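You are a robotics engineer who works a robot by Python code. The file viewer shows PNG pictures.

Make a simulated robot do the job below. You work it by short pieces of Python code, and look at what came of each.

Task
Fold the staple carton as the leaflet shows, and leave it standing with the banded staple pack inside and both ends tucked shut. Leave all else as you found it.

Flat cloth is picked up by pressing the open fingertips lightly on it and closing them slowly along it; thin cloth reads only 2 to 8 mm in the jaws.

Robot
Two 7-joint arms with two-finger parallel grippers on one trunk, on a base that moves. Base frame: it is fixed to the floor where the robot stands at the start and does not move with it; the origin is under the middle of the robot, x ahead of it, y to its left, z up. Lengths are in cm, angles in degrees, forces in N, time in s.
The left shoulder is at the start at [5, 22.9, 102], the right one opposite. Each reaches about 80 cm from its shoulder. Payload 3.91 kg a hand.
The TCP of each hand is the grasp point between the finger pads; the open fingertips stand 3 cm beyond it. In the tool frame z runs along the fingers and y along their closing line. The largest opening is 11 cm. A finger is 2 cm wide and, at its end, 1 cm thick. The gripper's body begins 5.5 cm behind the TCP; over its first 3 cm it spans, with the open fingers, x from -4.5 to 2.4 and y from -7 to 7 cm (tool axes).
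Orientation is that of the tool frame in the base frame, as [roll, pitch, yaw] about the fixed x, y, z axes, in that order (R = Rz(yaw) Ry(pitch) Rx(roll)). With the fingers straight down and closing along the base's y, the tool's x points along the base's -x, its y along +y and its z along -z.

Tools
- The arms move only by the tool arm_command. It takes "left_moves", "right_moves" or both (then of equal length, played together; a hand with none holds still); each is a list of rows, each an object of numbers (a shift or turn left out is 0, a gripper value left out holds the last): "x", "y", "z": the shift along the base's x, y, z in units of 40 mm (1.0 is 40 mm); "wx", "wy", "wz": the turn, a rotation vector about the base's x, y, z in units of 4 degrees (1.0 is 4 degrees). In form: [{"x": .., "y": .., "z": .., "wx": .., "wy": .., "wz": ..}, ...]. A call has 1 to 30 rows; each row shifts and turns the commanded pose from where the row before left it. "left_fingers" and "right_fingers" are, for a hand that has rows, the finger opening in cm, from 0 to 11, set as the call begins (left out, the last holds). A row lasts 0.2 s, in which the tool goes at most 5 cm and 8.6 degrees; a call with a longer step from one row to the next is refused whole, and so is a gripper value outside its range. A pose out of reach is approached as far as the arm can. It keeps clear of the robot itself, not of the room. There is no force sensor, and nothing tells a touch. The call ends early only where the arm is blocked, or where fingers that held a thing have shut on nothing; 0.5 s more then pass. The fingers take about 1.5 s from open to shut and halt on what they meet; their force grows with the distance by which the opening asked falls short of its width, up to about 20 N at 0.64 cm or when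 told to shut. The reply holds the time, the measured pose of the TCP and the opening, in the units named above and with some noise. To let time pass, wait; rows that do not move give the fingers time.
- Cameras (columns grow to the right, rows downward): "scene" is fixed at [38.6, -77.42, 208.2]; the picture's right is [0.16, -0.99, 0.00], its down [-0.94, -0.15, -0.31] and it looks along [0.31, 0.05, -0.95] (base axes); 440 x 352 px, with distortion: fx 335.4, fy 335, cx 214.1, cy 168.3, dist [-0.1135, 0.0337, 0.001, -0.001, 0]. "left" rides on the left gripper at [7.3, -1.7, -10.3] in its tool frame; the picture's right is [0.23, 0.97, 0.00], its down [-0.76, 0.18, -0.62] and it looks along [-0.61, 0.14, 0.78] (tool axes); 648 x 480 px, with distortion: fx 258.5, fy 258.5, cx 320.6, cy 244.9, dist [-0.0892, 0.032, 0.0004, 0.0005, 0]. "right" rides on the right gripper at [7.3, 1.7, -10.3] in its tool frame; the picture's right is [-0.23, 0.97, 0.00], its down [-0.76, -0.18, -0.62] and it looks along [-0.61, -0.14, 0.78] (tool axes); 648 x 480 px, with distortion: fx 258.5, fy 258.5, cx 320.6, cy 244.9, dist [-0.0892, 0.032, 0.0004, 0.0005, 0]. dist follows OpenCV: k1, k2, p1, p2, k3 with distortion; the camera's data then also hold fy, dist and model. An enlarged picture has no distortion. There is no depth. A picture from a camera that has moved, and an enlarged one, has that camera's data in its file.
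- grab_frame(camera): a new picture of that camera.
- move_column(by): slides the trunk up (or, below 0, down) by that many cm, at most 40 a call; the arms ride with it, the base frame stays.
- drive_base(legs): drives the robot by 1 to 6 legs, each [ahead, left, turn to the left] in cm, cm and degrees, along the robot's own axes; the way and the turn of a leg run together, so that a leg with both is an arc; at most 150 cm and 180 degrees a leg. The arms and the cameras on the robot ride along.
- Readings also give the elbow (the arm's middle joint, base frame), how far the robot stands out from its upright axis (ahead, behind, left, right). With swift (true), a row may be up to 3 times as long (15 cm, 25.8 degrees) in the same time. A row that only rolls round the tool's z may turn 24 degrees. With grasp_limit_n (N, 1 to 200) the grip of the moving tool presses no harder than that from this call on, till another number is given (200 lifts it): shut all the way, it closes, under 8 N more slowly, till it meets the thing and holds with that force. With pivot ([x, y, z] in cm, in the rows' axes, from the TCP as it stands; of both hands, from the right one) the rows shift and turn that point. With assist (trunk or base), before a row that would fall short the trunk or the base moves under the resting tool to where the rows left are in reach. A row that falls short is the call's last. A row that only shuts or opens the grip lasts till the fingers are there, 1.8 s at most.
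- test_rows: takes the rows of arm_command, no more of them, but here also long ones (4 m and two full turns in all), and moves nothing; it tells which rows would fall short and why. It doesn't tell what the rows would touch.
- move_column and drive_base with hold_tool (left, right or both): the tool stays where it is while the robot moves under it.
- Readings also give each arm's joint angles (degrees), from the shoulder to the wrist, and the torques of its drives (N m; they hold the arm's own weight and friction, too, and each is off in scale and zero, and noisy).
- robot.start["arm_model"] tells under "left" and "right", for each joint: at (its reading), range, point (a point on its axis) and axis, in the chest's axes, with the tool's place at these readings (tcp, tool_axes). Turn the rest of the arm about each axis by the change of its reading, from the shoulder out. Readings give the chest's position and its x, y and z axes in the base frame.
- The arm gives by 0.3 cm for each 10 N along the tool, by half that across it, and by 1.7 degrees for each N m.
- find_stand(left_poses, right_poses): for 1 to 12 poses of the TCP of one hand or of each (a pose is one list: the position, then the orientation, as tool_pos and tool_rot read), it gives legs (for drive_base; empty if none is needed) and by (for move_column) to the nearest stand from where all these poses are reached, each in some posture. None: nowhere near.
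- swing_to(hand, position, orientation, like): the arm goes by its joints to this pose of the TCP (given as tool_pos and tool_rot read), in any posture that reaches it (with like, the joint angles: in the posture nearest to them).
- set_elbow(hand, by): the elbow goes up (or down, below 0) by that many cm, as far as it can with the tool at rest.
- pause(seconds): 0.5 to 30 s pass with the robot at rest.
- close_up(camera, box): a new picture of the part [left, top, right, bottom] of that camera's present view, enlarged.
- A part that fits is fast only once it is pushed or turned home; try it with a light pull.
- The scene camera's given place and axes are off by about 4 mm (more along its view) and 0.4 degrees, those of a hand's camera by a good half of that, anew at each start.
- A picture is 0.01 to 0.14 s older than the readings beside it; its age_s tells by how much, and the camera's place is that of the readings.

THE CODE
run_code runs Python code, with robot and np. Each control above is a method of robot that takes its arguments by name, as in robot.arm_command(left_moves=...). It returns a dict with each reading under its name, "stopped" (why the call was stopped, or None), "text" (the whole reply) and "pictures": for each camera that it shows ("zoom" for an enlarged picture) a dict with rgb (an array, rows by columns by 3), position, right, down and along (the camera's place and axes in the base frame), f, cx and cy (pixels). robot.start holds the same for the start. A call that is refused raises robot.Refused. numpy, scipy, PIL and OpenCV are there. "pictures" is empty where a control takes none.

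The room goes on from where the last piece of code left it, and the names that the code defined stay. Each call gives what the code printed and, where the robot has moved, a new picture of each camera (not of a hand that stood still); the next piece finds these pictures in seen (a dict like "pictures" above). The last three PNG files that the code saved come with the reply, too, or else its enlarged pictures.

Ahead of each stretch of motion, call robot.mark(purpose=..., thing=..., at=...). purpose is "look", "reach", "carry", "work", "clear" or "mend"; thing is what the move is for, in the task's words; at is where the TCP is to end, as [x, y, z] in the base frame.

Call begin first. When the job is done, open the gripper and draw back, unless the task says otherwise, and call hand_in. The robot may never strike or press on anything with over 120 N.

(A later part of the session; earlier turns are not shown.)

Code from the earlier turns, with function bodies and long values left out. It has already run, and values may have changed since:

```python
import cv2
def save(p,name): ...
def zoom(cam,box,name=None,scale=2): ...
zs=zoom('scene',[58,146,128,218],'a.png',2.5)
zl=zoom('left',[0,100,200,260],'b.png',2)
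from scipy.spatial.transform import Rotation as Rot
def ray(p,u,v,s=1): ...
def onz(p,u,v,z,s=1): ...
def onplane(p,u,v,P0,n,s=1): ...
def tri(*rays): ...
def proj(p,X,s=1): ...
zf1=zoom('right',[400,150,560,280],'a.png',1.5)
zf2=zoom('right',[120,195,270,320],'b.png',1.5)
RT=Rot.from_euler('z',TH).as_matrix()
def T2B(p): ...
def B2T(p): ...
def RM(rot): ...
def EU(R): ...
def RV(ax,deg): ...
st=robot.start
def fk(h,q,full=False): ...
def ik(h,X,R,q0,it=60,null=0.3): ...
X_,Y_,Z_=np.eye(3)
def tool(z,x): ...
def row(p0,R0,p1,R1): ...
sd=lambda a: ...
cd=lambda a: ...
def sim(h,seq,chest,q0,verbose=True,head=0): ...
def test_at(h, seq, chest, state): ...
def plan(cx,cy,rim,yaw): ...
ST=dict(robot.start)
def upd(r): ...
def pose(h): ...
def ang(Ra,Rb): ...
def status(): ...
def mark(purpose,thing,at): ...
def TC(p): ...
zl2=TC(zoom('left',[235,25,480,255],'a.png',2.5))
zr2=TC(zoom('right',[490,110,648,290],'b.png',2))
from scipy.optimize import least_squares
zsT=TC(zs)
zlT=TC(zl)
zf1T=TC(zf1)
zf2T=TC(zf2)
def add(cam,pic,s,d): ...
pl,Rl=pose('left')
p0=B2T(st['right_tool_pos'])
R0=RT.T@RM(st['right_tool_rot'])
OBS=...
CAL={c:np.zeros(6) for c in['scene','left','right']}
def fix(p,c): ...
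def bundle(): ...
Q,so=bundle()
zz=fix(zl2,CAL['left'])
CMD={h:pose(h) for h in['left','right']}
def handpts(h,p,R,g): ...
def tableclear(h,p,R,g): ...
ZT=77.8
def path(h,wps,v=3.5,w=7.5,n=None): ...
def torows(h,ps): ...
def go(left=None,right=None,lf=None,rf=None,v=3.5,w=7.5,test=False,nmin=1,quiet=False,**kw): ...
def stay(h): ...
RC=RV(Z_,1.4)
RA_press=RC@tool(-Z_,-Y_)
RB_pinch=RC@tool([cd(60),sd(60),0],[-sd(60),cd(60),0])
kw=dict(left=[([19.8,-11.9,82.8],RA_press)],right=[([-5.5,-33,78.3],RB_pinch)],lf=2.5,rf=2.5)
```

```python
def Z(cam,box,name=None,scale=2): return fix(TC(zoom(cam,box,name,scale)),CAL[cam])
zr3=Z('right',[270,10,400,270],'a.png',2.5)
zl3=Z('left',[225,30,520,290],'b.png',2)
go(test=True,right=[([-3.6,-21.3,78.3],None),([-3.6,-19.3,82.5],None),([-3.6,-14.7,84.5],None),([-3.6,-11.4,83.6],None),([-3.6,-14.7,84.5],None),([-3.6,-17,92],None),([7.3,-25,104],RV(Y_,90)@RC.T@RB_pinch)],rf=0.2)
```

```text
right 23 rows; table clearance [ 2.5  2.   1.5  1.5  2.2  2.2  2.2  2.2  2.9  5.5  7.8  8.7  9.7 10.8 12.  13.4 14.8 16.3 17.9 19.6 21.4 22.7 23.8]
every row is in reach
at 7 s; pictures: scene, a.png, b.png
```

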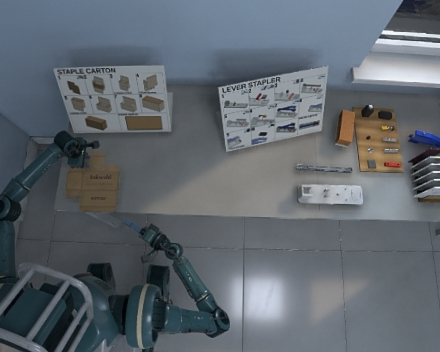

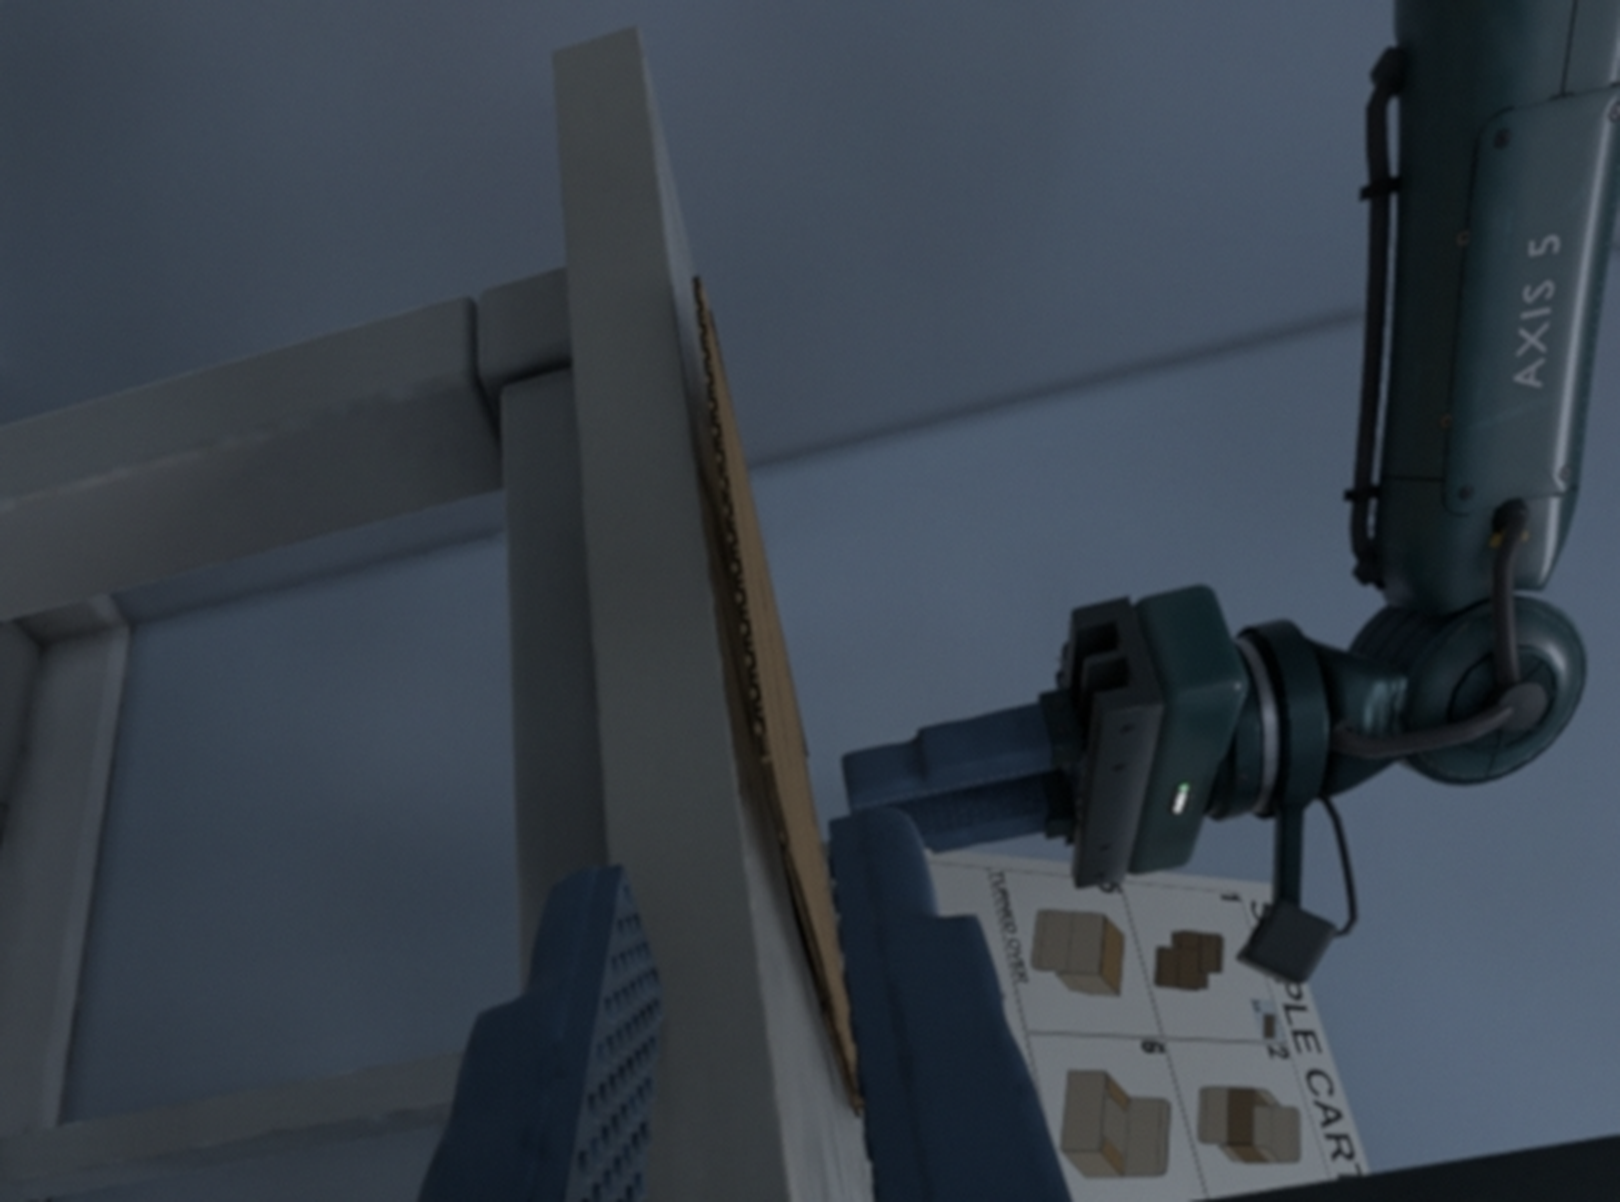

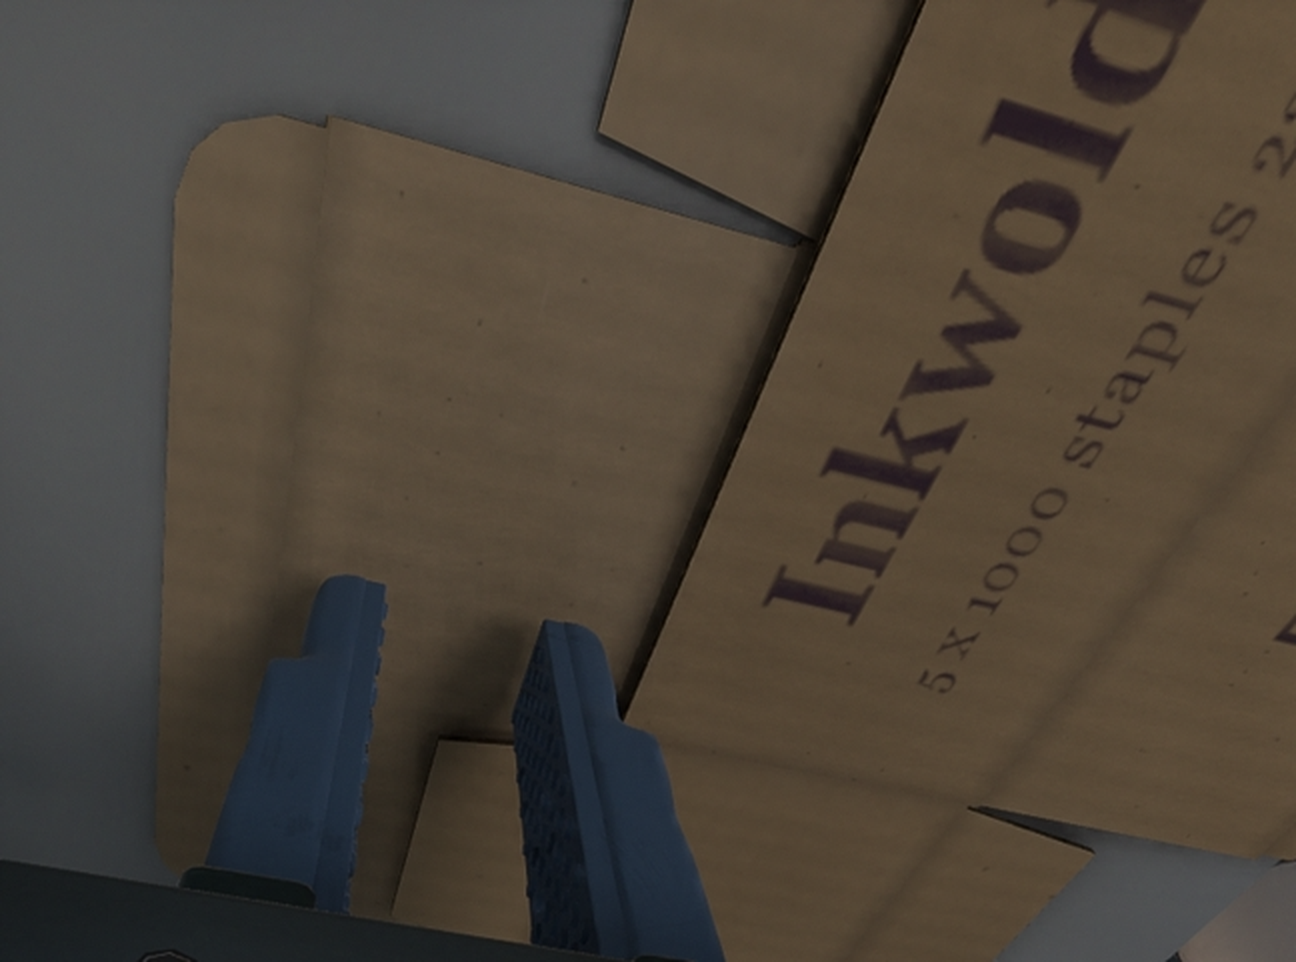

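```python
for q in [(637,28),(683,380),(738,790),(778,1140)]: print('edge',onplane(zr3,*q,[-0.1,0,0],X_,2.5))
for q in [(697,280),(760,735)]: print('lid end',onplane(zr3,*q,[-0.35,-18,0],RC@X_,2.5))
print(tri(ray(zl3,330,116,2),ray(zz,458,1045,2.5),ray(fix(zsT,CAL['scene']),708,128,2.5)))
print(tri(ray(zl3,598,131,2),ray(zz,450,949,2.5),ray(fix(zsT,CAL['scene']),714,221,2.5)))
print(tri(ray(zl3,439,741,2),ray(zz,768,1011,2.5),ray(fix(zsT,CAL['scene']),424,217,2.5)))
print(tri(ray(zl3,968,808,2),ray(zz,858,648,2.5),ray(fix(zsT,CAL['scene']),406,531,2.5)))
for q in [(330,116),(327,128),(277,115),(175,195),(799,245),(815,240)]: print(q,onz(zl3,*q,77.9,2))
pl,Rl=pose('left'); print(proj(zr3,[pl+Rl@[-1,2.22,3],pl+Rl@[1,2.22,3]],2.5), proj(zl3,[pl+Rl@[-1,1.22,3],pl+Rl@[1,1.22,3],pl+Rl@[1,-1.22,3]],2))
```

```text
edge [-0.1  -0.19 77.8 ]
edge [ -0.1 -14.5  77.8]
edge [ -0.1  -25.66  77.83]
edge [ -0.1  -32.43  77.74]
lid end [ -0.5  -11.95  78.46]
lid end [ -0.19 -24.63  78.37]
(array([ 23.07, -18.42,  78.03]), [0.2, 0.08, 0.13])
(array([ 19.6 , -19.18,  78.2 ]), [0.2, 0.1, 0.1])
(array([19.29, -9.35, 78.61]), [0.07, 0.06, 0.08])
(array([  8.28, -10.41,  78.48]), [0.1, 0.04, 0.07])
(330, 116) [ 23.01 -18.24  77.9 ]
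(327, 128) [ 23.03 -18.1   77.9 ]
(277, 115) [ 23.69 -18.07  77.9 ]
(175, 195) [ 24.95 -16.83  77.9 ]
(799, 245) [ 16.27 -18.47  77.9 ]
(815, 240) [ 16.08 -18.58  77.9 ]
[[842.94 751.51]
 [851.   795.79]] [[501.34 711.85]
 [533.9  609.65]
 [383.84 577.05]]
at 7 s; pictures: none, as the robot has not moved
```

```python
mark('reach','staple carton',[19.8,-11.9,80.75])
go(left=[([19.8,-11.9,81.3],None),([19.8,-11.9,80.75],None,0.3)],v=1.0)
```

```text
left at [ 19.67 -12.02  81.27] err [-0.13 -0.12  0.52] [-0.1 -0.1 -0.1] grip 2.44 ('q', [89.6, 13.9, -93.7, 51.8, -88.0, 86.8, -51.2], 'tau', [11.99, -1.79, 2.75, 1.68, 0.05, -0.26, 0.01])
at 8 s; pictures: scene, left
```

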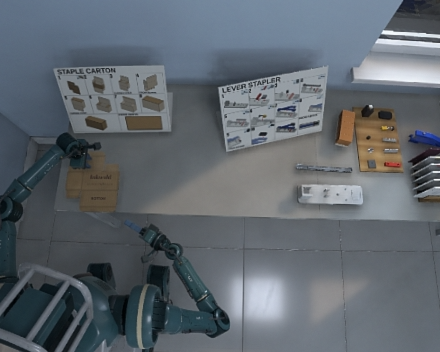

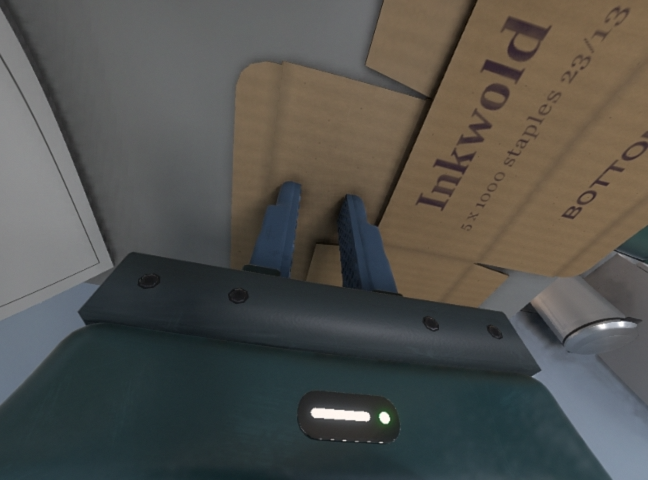

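```python
zl4=Z('left',[225,30,520,290])
mark('work','staple carton',[13.5,-12.05,80.85])
go(left=[([13.5,-12.05,80.85],None)],v=1.0)
zl5=Z('left',[225,30,520,290],'b.png',2)
zr5=Z('right',[270,10,400,270],'a.png',2)
zs5=Z('scene',[55,160,130,235],'c.png',2.5)
g=lambda z:cv2.cvtColor(z['rgb'],cv2.COLOR_RGB2GRAY).astype(np.float32)[:270]
print(cv2.phaseCorrelate(g(zl4),g(zl5)))
```

```text
left at [ 13.64 -12.19  81.27] err [ 0.14 -0.14  0.42] [ 0.01 -0.3  -0.1 ] grip 2.4 ('q', [90.3, 24.1, -94.0, 75.8, -89.0, 86.1, -37.3], 'tau', [11.77, -1.46, 3.86, 3.08, 0.57, 0.33, 0.11])
((-2.8354648508557148, -0.12394464283983098), 0.9426960506011866)
at 10 s; pictures: scene, left, b.png, a.png, c.png
```

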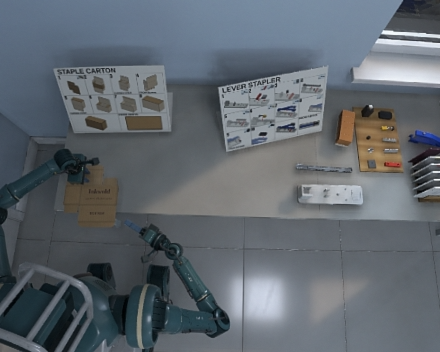

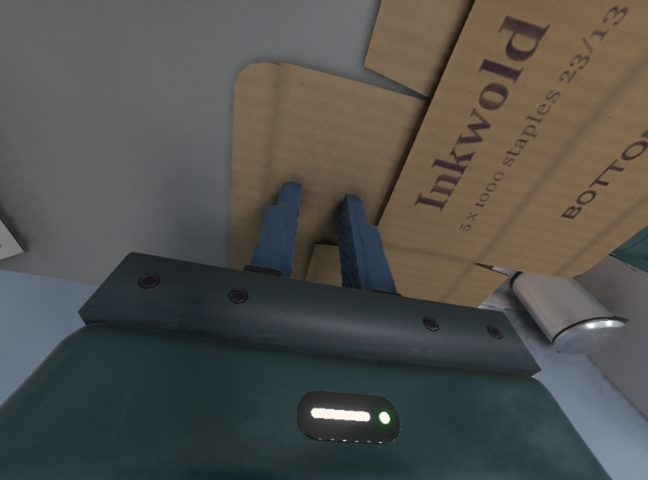

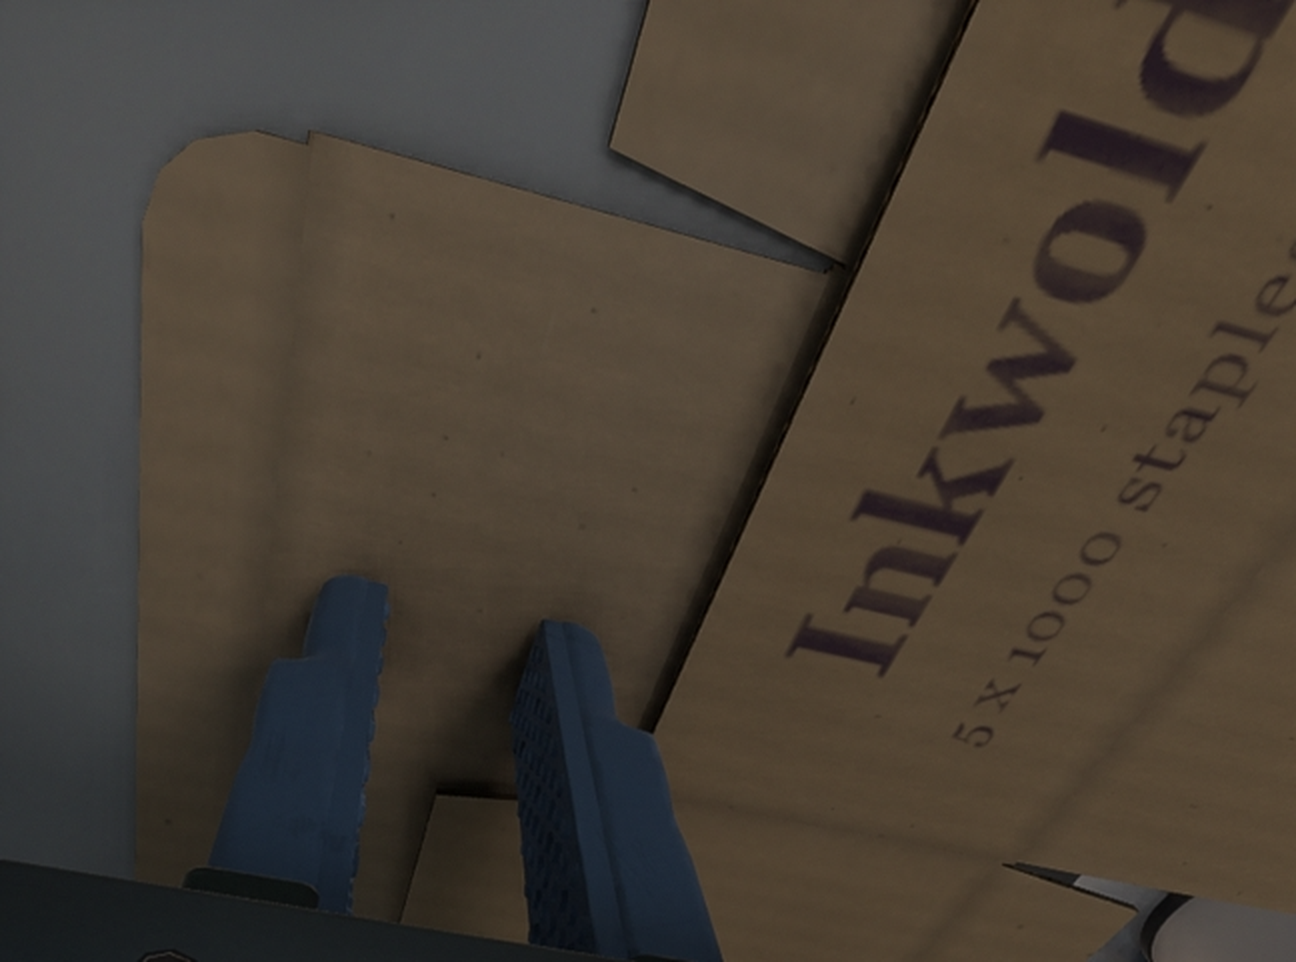

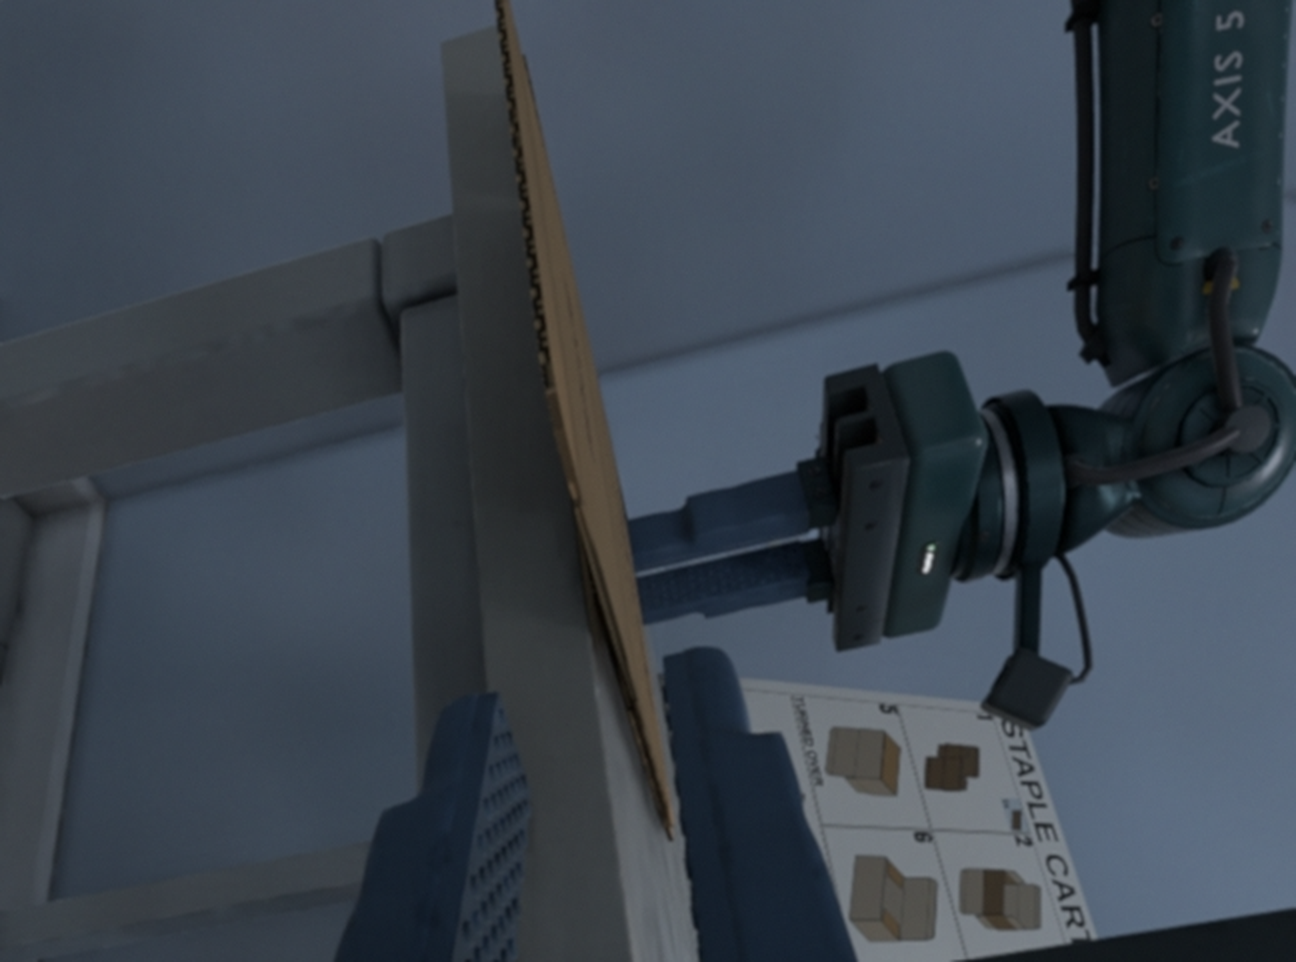

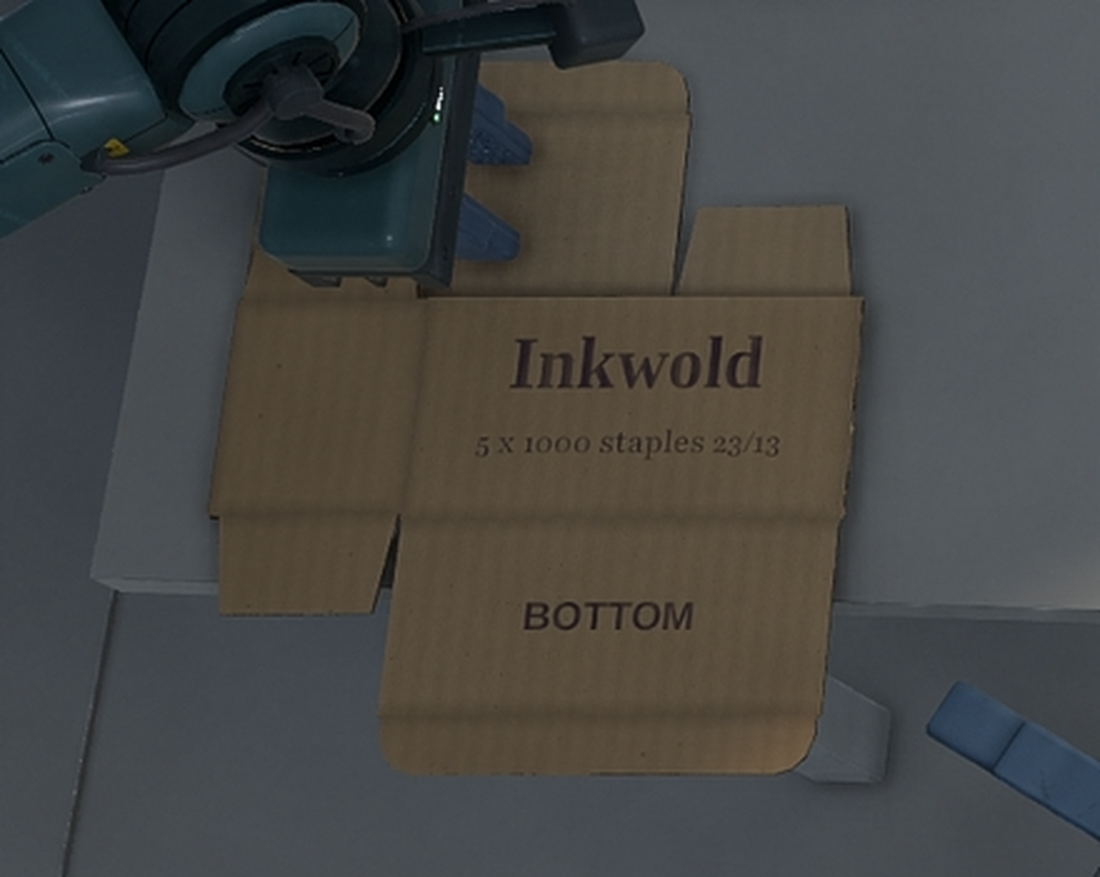

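```python
c={k:onz(zs5,*q,z,2.5) for k,q,z in [('notch',(398,516),78.45),('BL',(210,516),78.15),('BR',(843,517),78.35),('TR',(863,298),78.35),('tuckL',(378,714),78.45),('tuckR',(821,714),78.4)]}
print(c)
pr,Rr=pose('right'); print(proj(zs5,[pr+Rr@[1,2.2,3],pr+Rr@[-1,2.2,3]],2.5))
pl,Rl=pose('left'); print(proj(zs5,[pl+Rl@[1,-1.2,3],pl+Rl@[1,1.2,3]],2.5))
print(tri(ray(zs5,821,714,2.5),ray(zr5,578,500,2)))
print(tri(ray(zl4,310+5.6,130,2),ray(zl3,330,116,2),ray(zz,458,1045,2.5)))
o=c['notch']; pB=o+RC@np.array([-6.0,-10.7,0]); pB[2]=78.38; print(pB)
kw=dict(right=[(pB,None)],v=2)
if go(test=True,**kw):
    mark('reach','staple carton',pB); go(**kw)
    Z('scene',[55,160,130,235],'c.png',2.5); Z('right',[220,80,430,310],'a.png',2)
```

```text
{'notch': array([  2.19, -10.65,  78.45]), 'BL': array([ 2.06, -4.01, 78.15]), 'BR': array([  2.63, -26.02,  78.35]), 'TR': array([ 10.47, -25.77,  78.35]), 'tuckL': array([ -4.65, -11.05,  78.45]), 'tuckR': array([ -4.19, -26.11,  78.4 ])}
[[918.12 737.04]
 [952.46 685.44]]
[[525.71 169.21]
 [517.42 233.98]]
(array([ -4.27, -26.04,  78.44]), [0.11, 0.11])
(array([ 22.99, -18.39,  78.27]), [0.05, 0.13, 0.09])
[ -3.55 -21.5   78.38]
right 6 rows; table clearance [2.8 2.4 2.1 1.8 1.5 1.1]
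every row is in reach
right at [ -3.79 -21.75  78.26] err [-0.25 -0.26 -0.12] [ 0.  -0.   0.1] grip 2.51 ('q', [0.7, 27.0, -39.1, 120.2, -108.1, 18.6, -138.8], 'tau', [4.61, 0.83, 3.27, 4.86, 0.3, -0.53, -0.07])
at 12 s; pictures: scene, right, c.png, a.png
```

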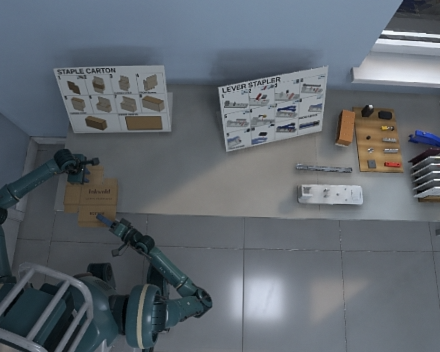

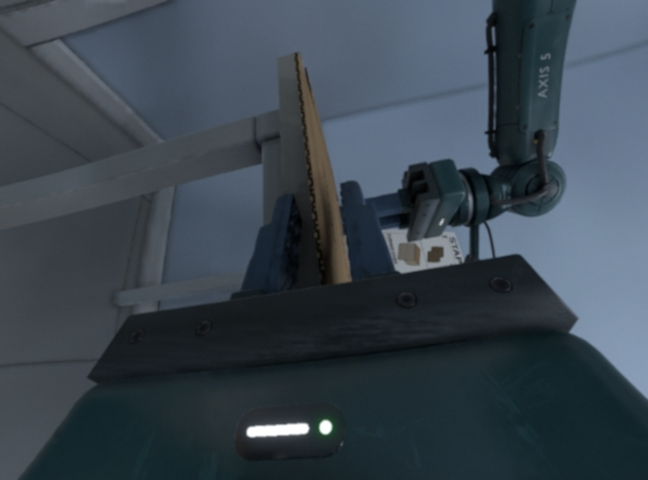

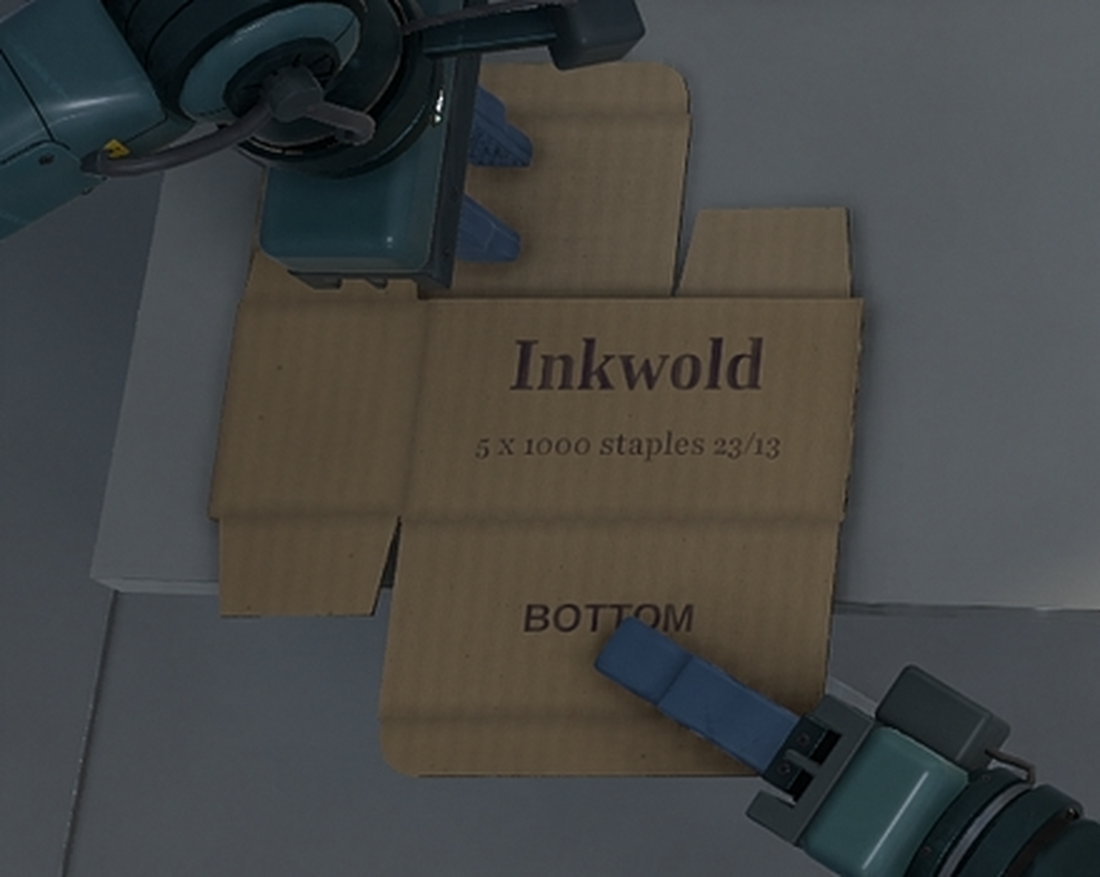

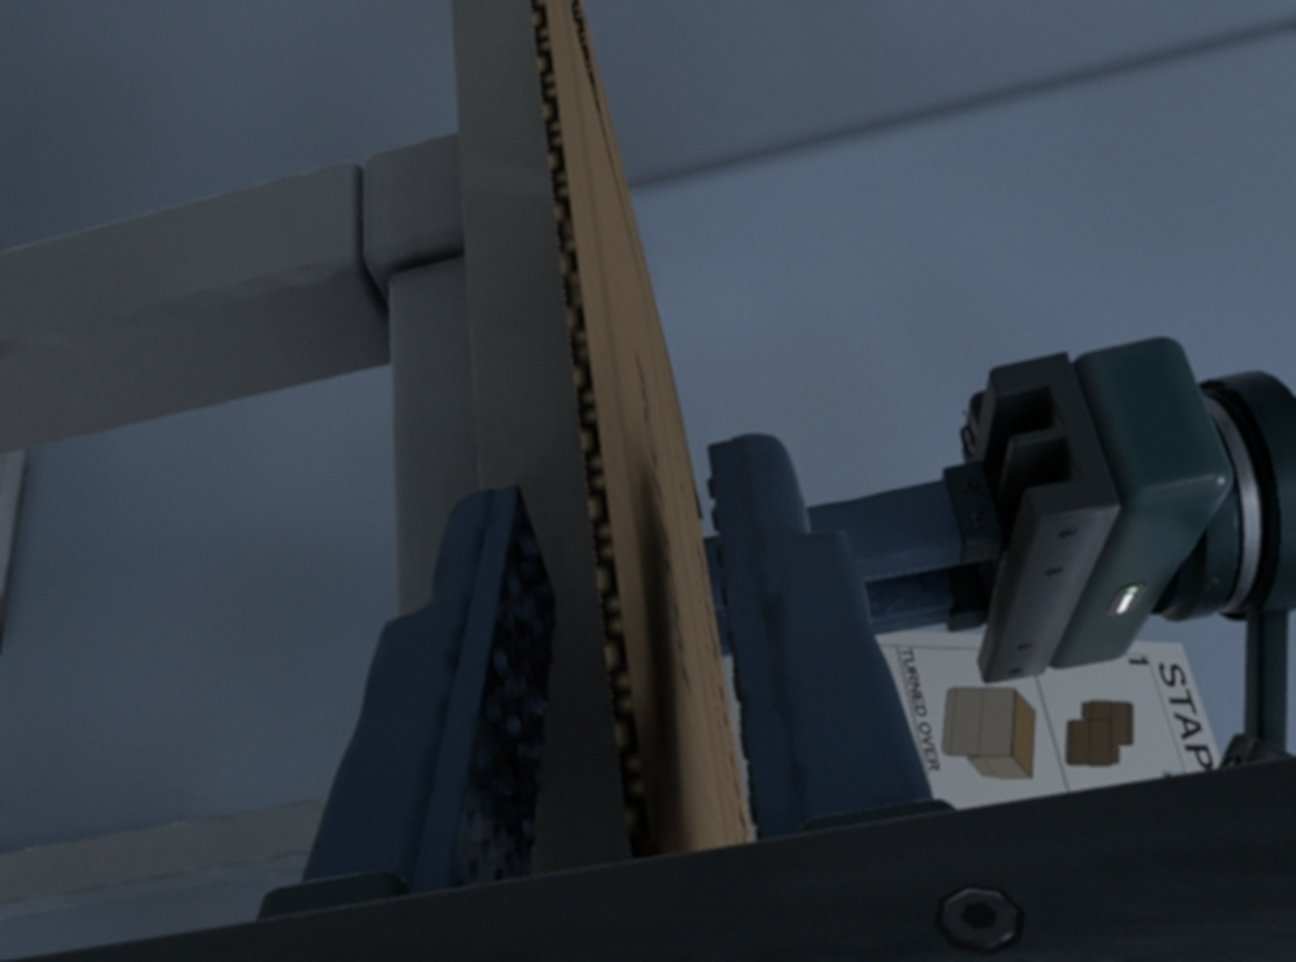

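```python
for i in range(3):
    r=robot.grab_frame(camera='right'); print(list(r.keys()) if i==0 else '', r['pictures']['right']['position'], r.get('right_tool_pos'))
status()
CMD['right']=pose('right')
go(right=[(CMD['right'][0]+[0.1,0.1,0.1],None)],rf=0); status()
go(right=stay('right'),rf=0,test=True)
```

```text
['stopped', 'text', 'taken', 'pictures'] [ 41.98 -38.34  79.99] None
 [ 41.98 -38.34  79.99] None
 [ 41.98 -38.34  79.99] None
t 11.8 stopped None chest [-40.59 -23.93 101.98] [ 0.   -0.02  0.36]
left [ 13.58 -12.22  81.27] z [ 0.01 -0.   -1.  ] x [ 0.02 -1.    0.  ] grip 2.4 q [90.4, 24.1, -93.9, 75.9, -88.9, 86.2, -37.3] tau [11.99, -1.51, 3.77, 2.59, 0.49, 0.27, 0.04]
right [ -3.79 -21.75  78.26] z [0.48 0.88 0.  ] x [-0.88  0.48  0.  ] grip 2.51 q [0.7, 27.0, -39.1, 120.2, -108.1, 18.6, -138.8] tau [4.61, 0.83, 3.27, 4.86, 0.3, -0.53, -0.07]
right at [ -3.61 -21.69  78.55] err [ 0.08 -0.04  0.19] [ 0.03 -0.36 -0.1 ] grip 0.18 ('q', [0.9, 26.6, -38.9, 120.2, -108.6, 18.9, -138.5], 'tau', [4.46, 1.21, 2.33, 3.25, 0.31, -0.35, -0.05])
t 12.6 stopped None chest [-40.61 -23.93 101.98] [ 0.01 -0.03  0.36]
left [ 13.62 -12.11  81.18] z [ 0.01  0.   -1.  ] x [ 0.02 -1.    0.  ] grip 2.4 q [90.3, 24.1, -93.9, 75.9, -88.9, 86.2, -37.3] tau [12.03, -1.69, 3.79, 2.58, 0.53, 0.3, 0.04]
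right [ -3.61 -21.69  78.55] z [0.48 0.88 0.  ] x [-0.88  0.48 -0.01] grip 0.18 q [0.9, 26.6, -38.9, 120.2, -108.6, 18.9, -138.5] tau [4.46, 1.21, 2.33, 3.25, 0.31, -0.35, -0.05]
right 1 rows; table clearance [1.3]
every row is in reach
at 13 s; pictures: scene, right
```

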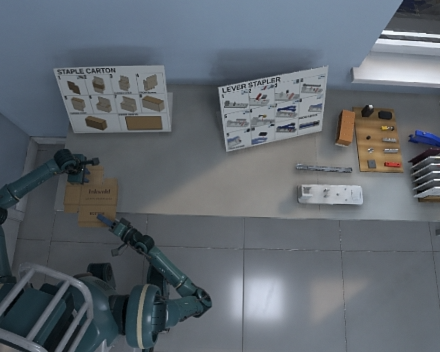

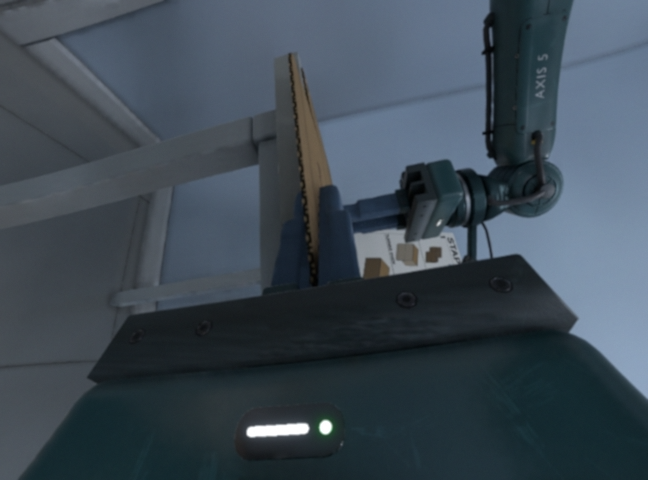

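```python
Wd=6.55; th0=3.5
pB0=CMD['right'][0].copy()
def arc(th): return pB0+RC@np.array([0,Wd*(cd(th0)-cd(th)),Wd*(sd(th)-sd(th0))])
mark('work','staple carton',arc(55))
go(right=[(arc(t),None) for t in np.linspace(th0,55,11)[1:]],v=0.6); status()
zl6=Z('left',[225,0,648,320],'a.png',2); zr6=Z('right',[120,0,480,310],'b.png',2); zs6=Z('scene',[55,160,130,235],'c.png',2.5)
```

```text
right at [ -3.69 -18.97  83.51] err [ 0.07 -0.1   0.18] [ 0.21 -0.46 -0.7 ] grip 0.18 ('q', [-0.1, 14.9, -34.5, 125.9, -128.9, 32.0, -123.2], 'tau', [4.92, -1.72, 1.41, 2.55, 0.27, -0.38, -0.03])
t 15.0 stopped None chest [-40.63 -23.94 101.98] [ 0.02 -0.05  0.36]
left [ 13.53 -12.19  81.2 ] z [ 0.01  0.   -1.  ] x [ 0.02 -1.   -0.  ] grip 2.38 q [90.4, 24.2, -94.0, 75.9, -89.0, 86.3, -37.3] tau [12.15, -2.54, 4.17, 3.0, 0.82, 0.04, 0.1]
right [ -3.69 -18.97  83.51] z [0.49 0.87 0.01] x [-0.87  0.49 -0.01] grip 0.18 q [-0.1, 14.9, -34.5, 125.9, -128.9, 32.0, -123.2] tau [4.92, -1.72, 1.41, 2.55, 0.27, -0.38, -0.03]
at 15 s; pictures: scene, right, a.png, b.png, c.png
```

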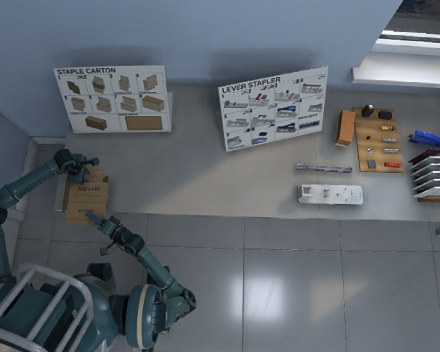

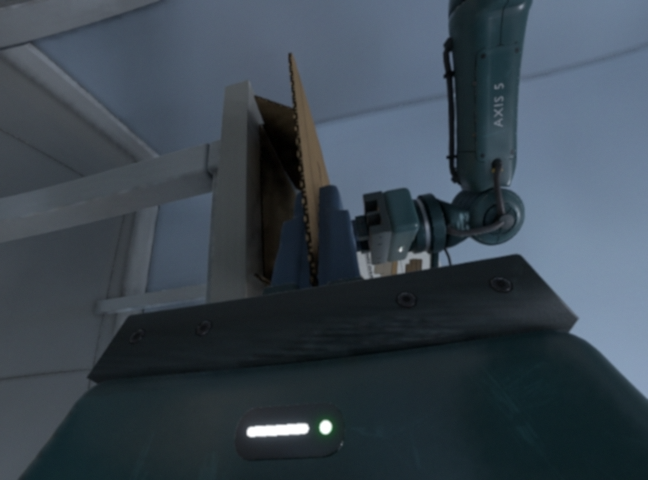

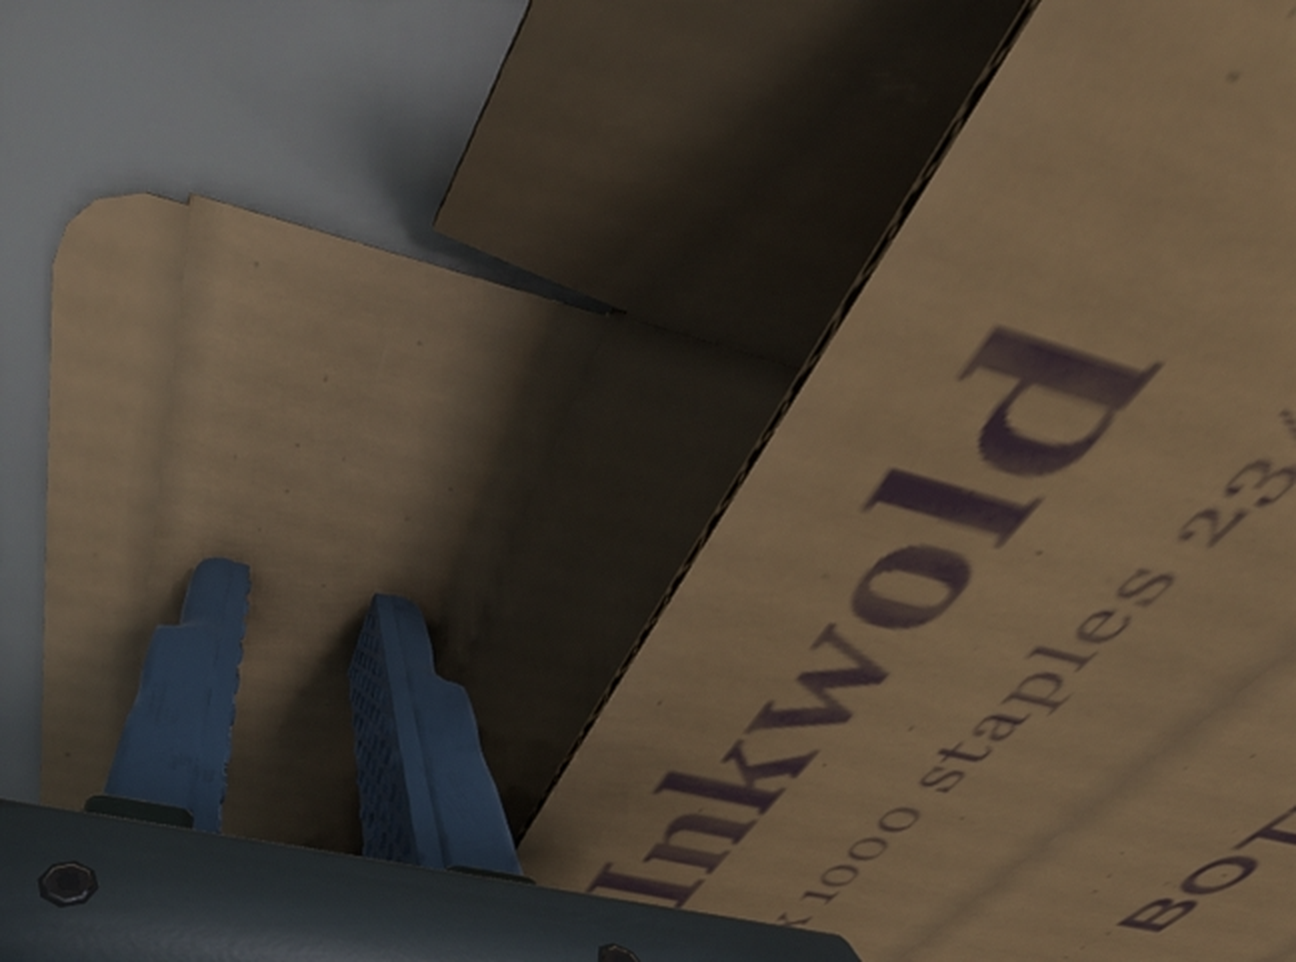

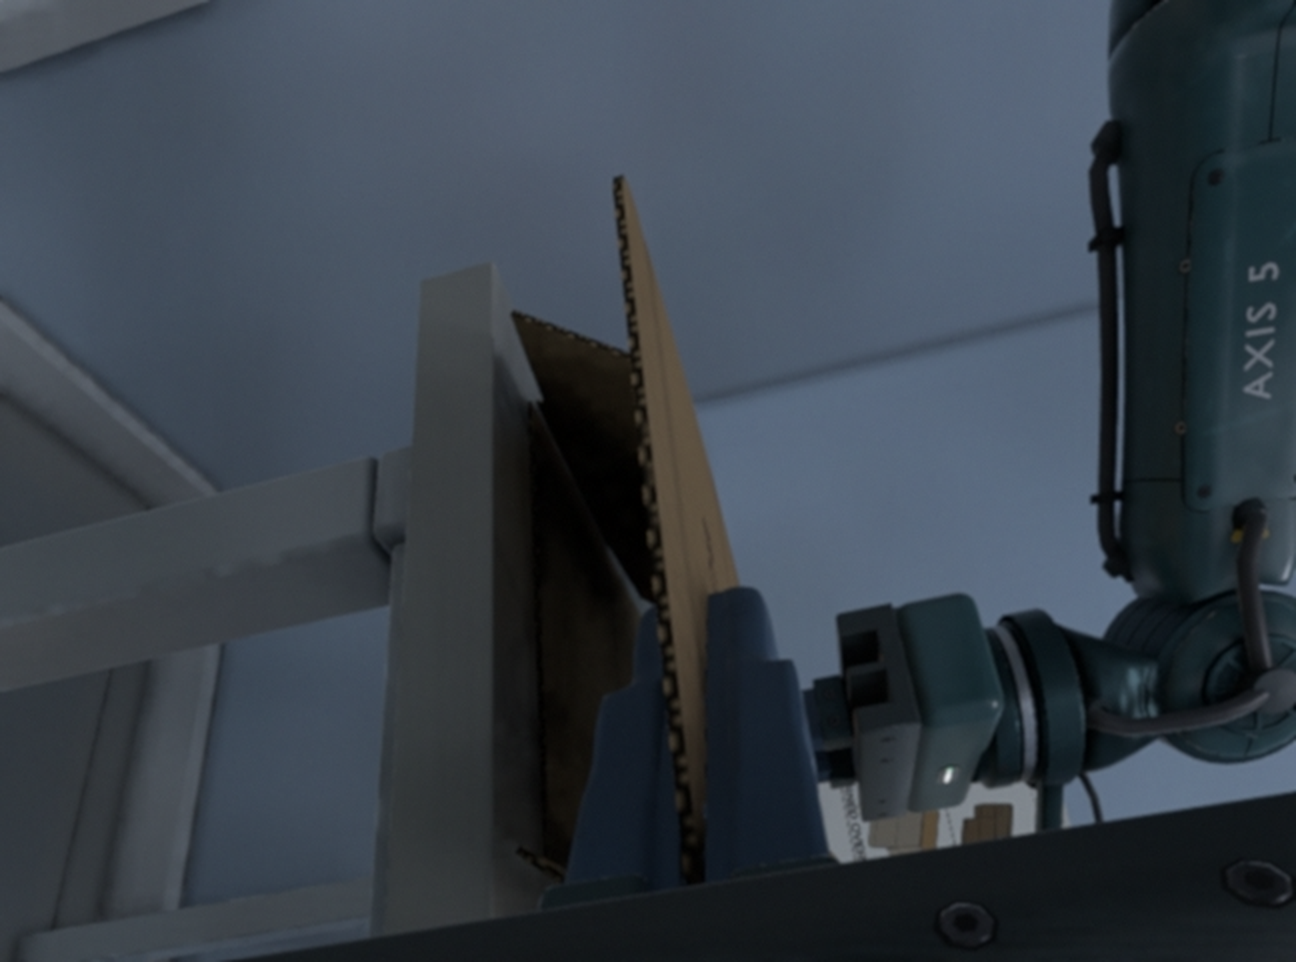

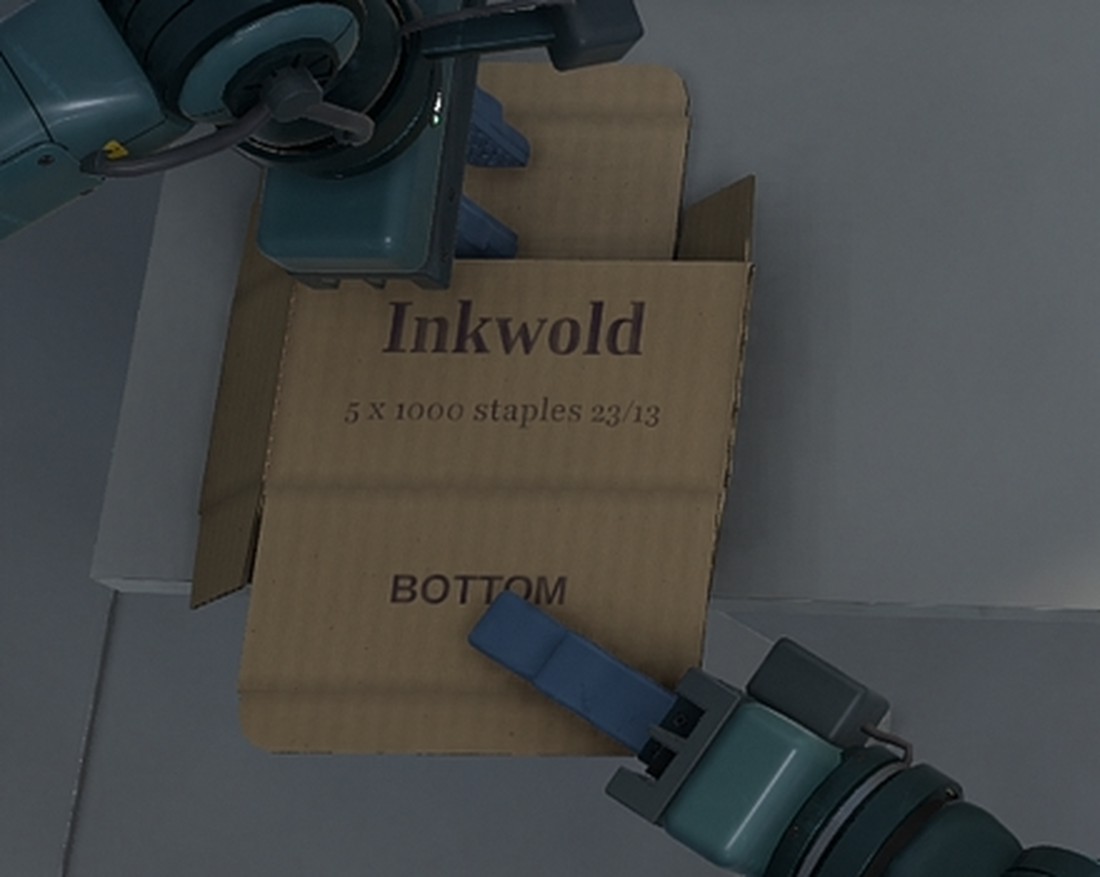

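```python
for tm in [120,130,140]:
    print(tm); go(right=[(arc(t),None) for t in np.linspace(55,tm,11)[1:]],v=0.8,test=True)
print(B2T(ST['right_elbow'])-B2T(ST['chest position']))
```

```text
120
right 10 rows; table clearance [2.3 2.4 2.4 2.4 2.4 2.4 2.5 2.5 2.5 2.5]
every row is in reach
130
right 11 rows; table clearance [2.3 2.4 2.4 2.4 2.4 2.4 2.5 2.5 2.5 2.5 2.5]
every row is in reach
140
right 13 rows; table clearance [2.3 2.4 2.4 2.4 2.4 2.4 2.5 2.5 2.5 2.5 2.5 2.5 2.5]
every row is in reach
[  6.78 -29.73 -30.12]
at 15 s; pictures: scene
```

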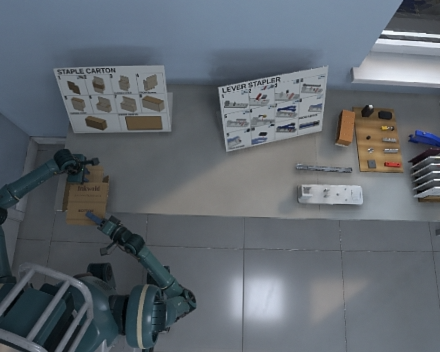

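```python
mark('work','staple carton',arc(90))
go(right=[(arc(t),None) for t in list(np.linspace(55,122,11)[1:])],v=0.8)
zs7=Z('scene',[50,160,125,235],'a.png',2)
go(right=[(arc(t),None) for t in list(np.linspace(122,90,6)[1:])],v=0.9)
zl7=Z('left',[225,0,648,320]); zs7=Z('scene',[50,160,125,235])
pA=CMD['left'][0]+[0.1,-0.1,2.0]
mark('clear','staple carton',pA)
go(left=[(pA,None)],v=1.0)
zl8=Z('left',[225,0,648,320],'b.png',2); zs8=Z('scene',[50,160,125,235],'c.png',2.5)
```

```text
right at [ -3.98 -11.44  84.04] err [-0.04  0.21  0.53] [ 0.45 -1.05 -0.29] grip 0.18 ('q', [3.7, 4.2, -43.0, 118.9, -143.8, 31.1, -116.6], 'tau', [3.2, -0.54, 2.59, 0.75, -0.07, 0.4, 0.24])
right at [ -3.81 -15.06  84.92] err [0.04 0.05 0.41] [ 0.33 -0.86 -0.1 ] grip 0.17 ('q', [4.2, 10.2, -40.1, 123.8, -139.1, 32.5, -115.2], 'tau', [3.21, -0.83, 2.18, 1.77, 0.02, 0.19, 0.18])
left at [ 13.47 -12.22  82.62] err [-0.13 -0.07 -0.23] [ 0.1 -0.1 -0.1] grip 2.47 ('q', [91.7, 24.1, -93.2, 75.9, -87.9, 87.9, -37.4], 'tau', [15.6, -1.33, 5.68, 1.56, 0.0, 0.12, -0.02])
at 20 s; pictures: scene, right, left, a.png, b.png, c.png
```

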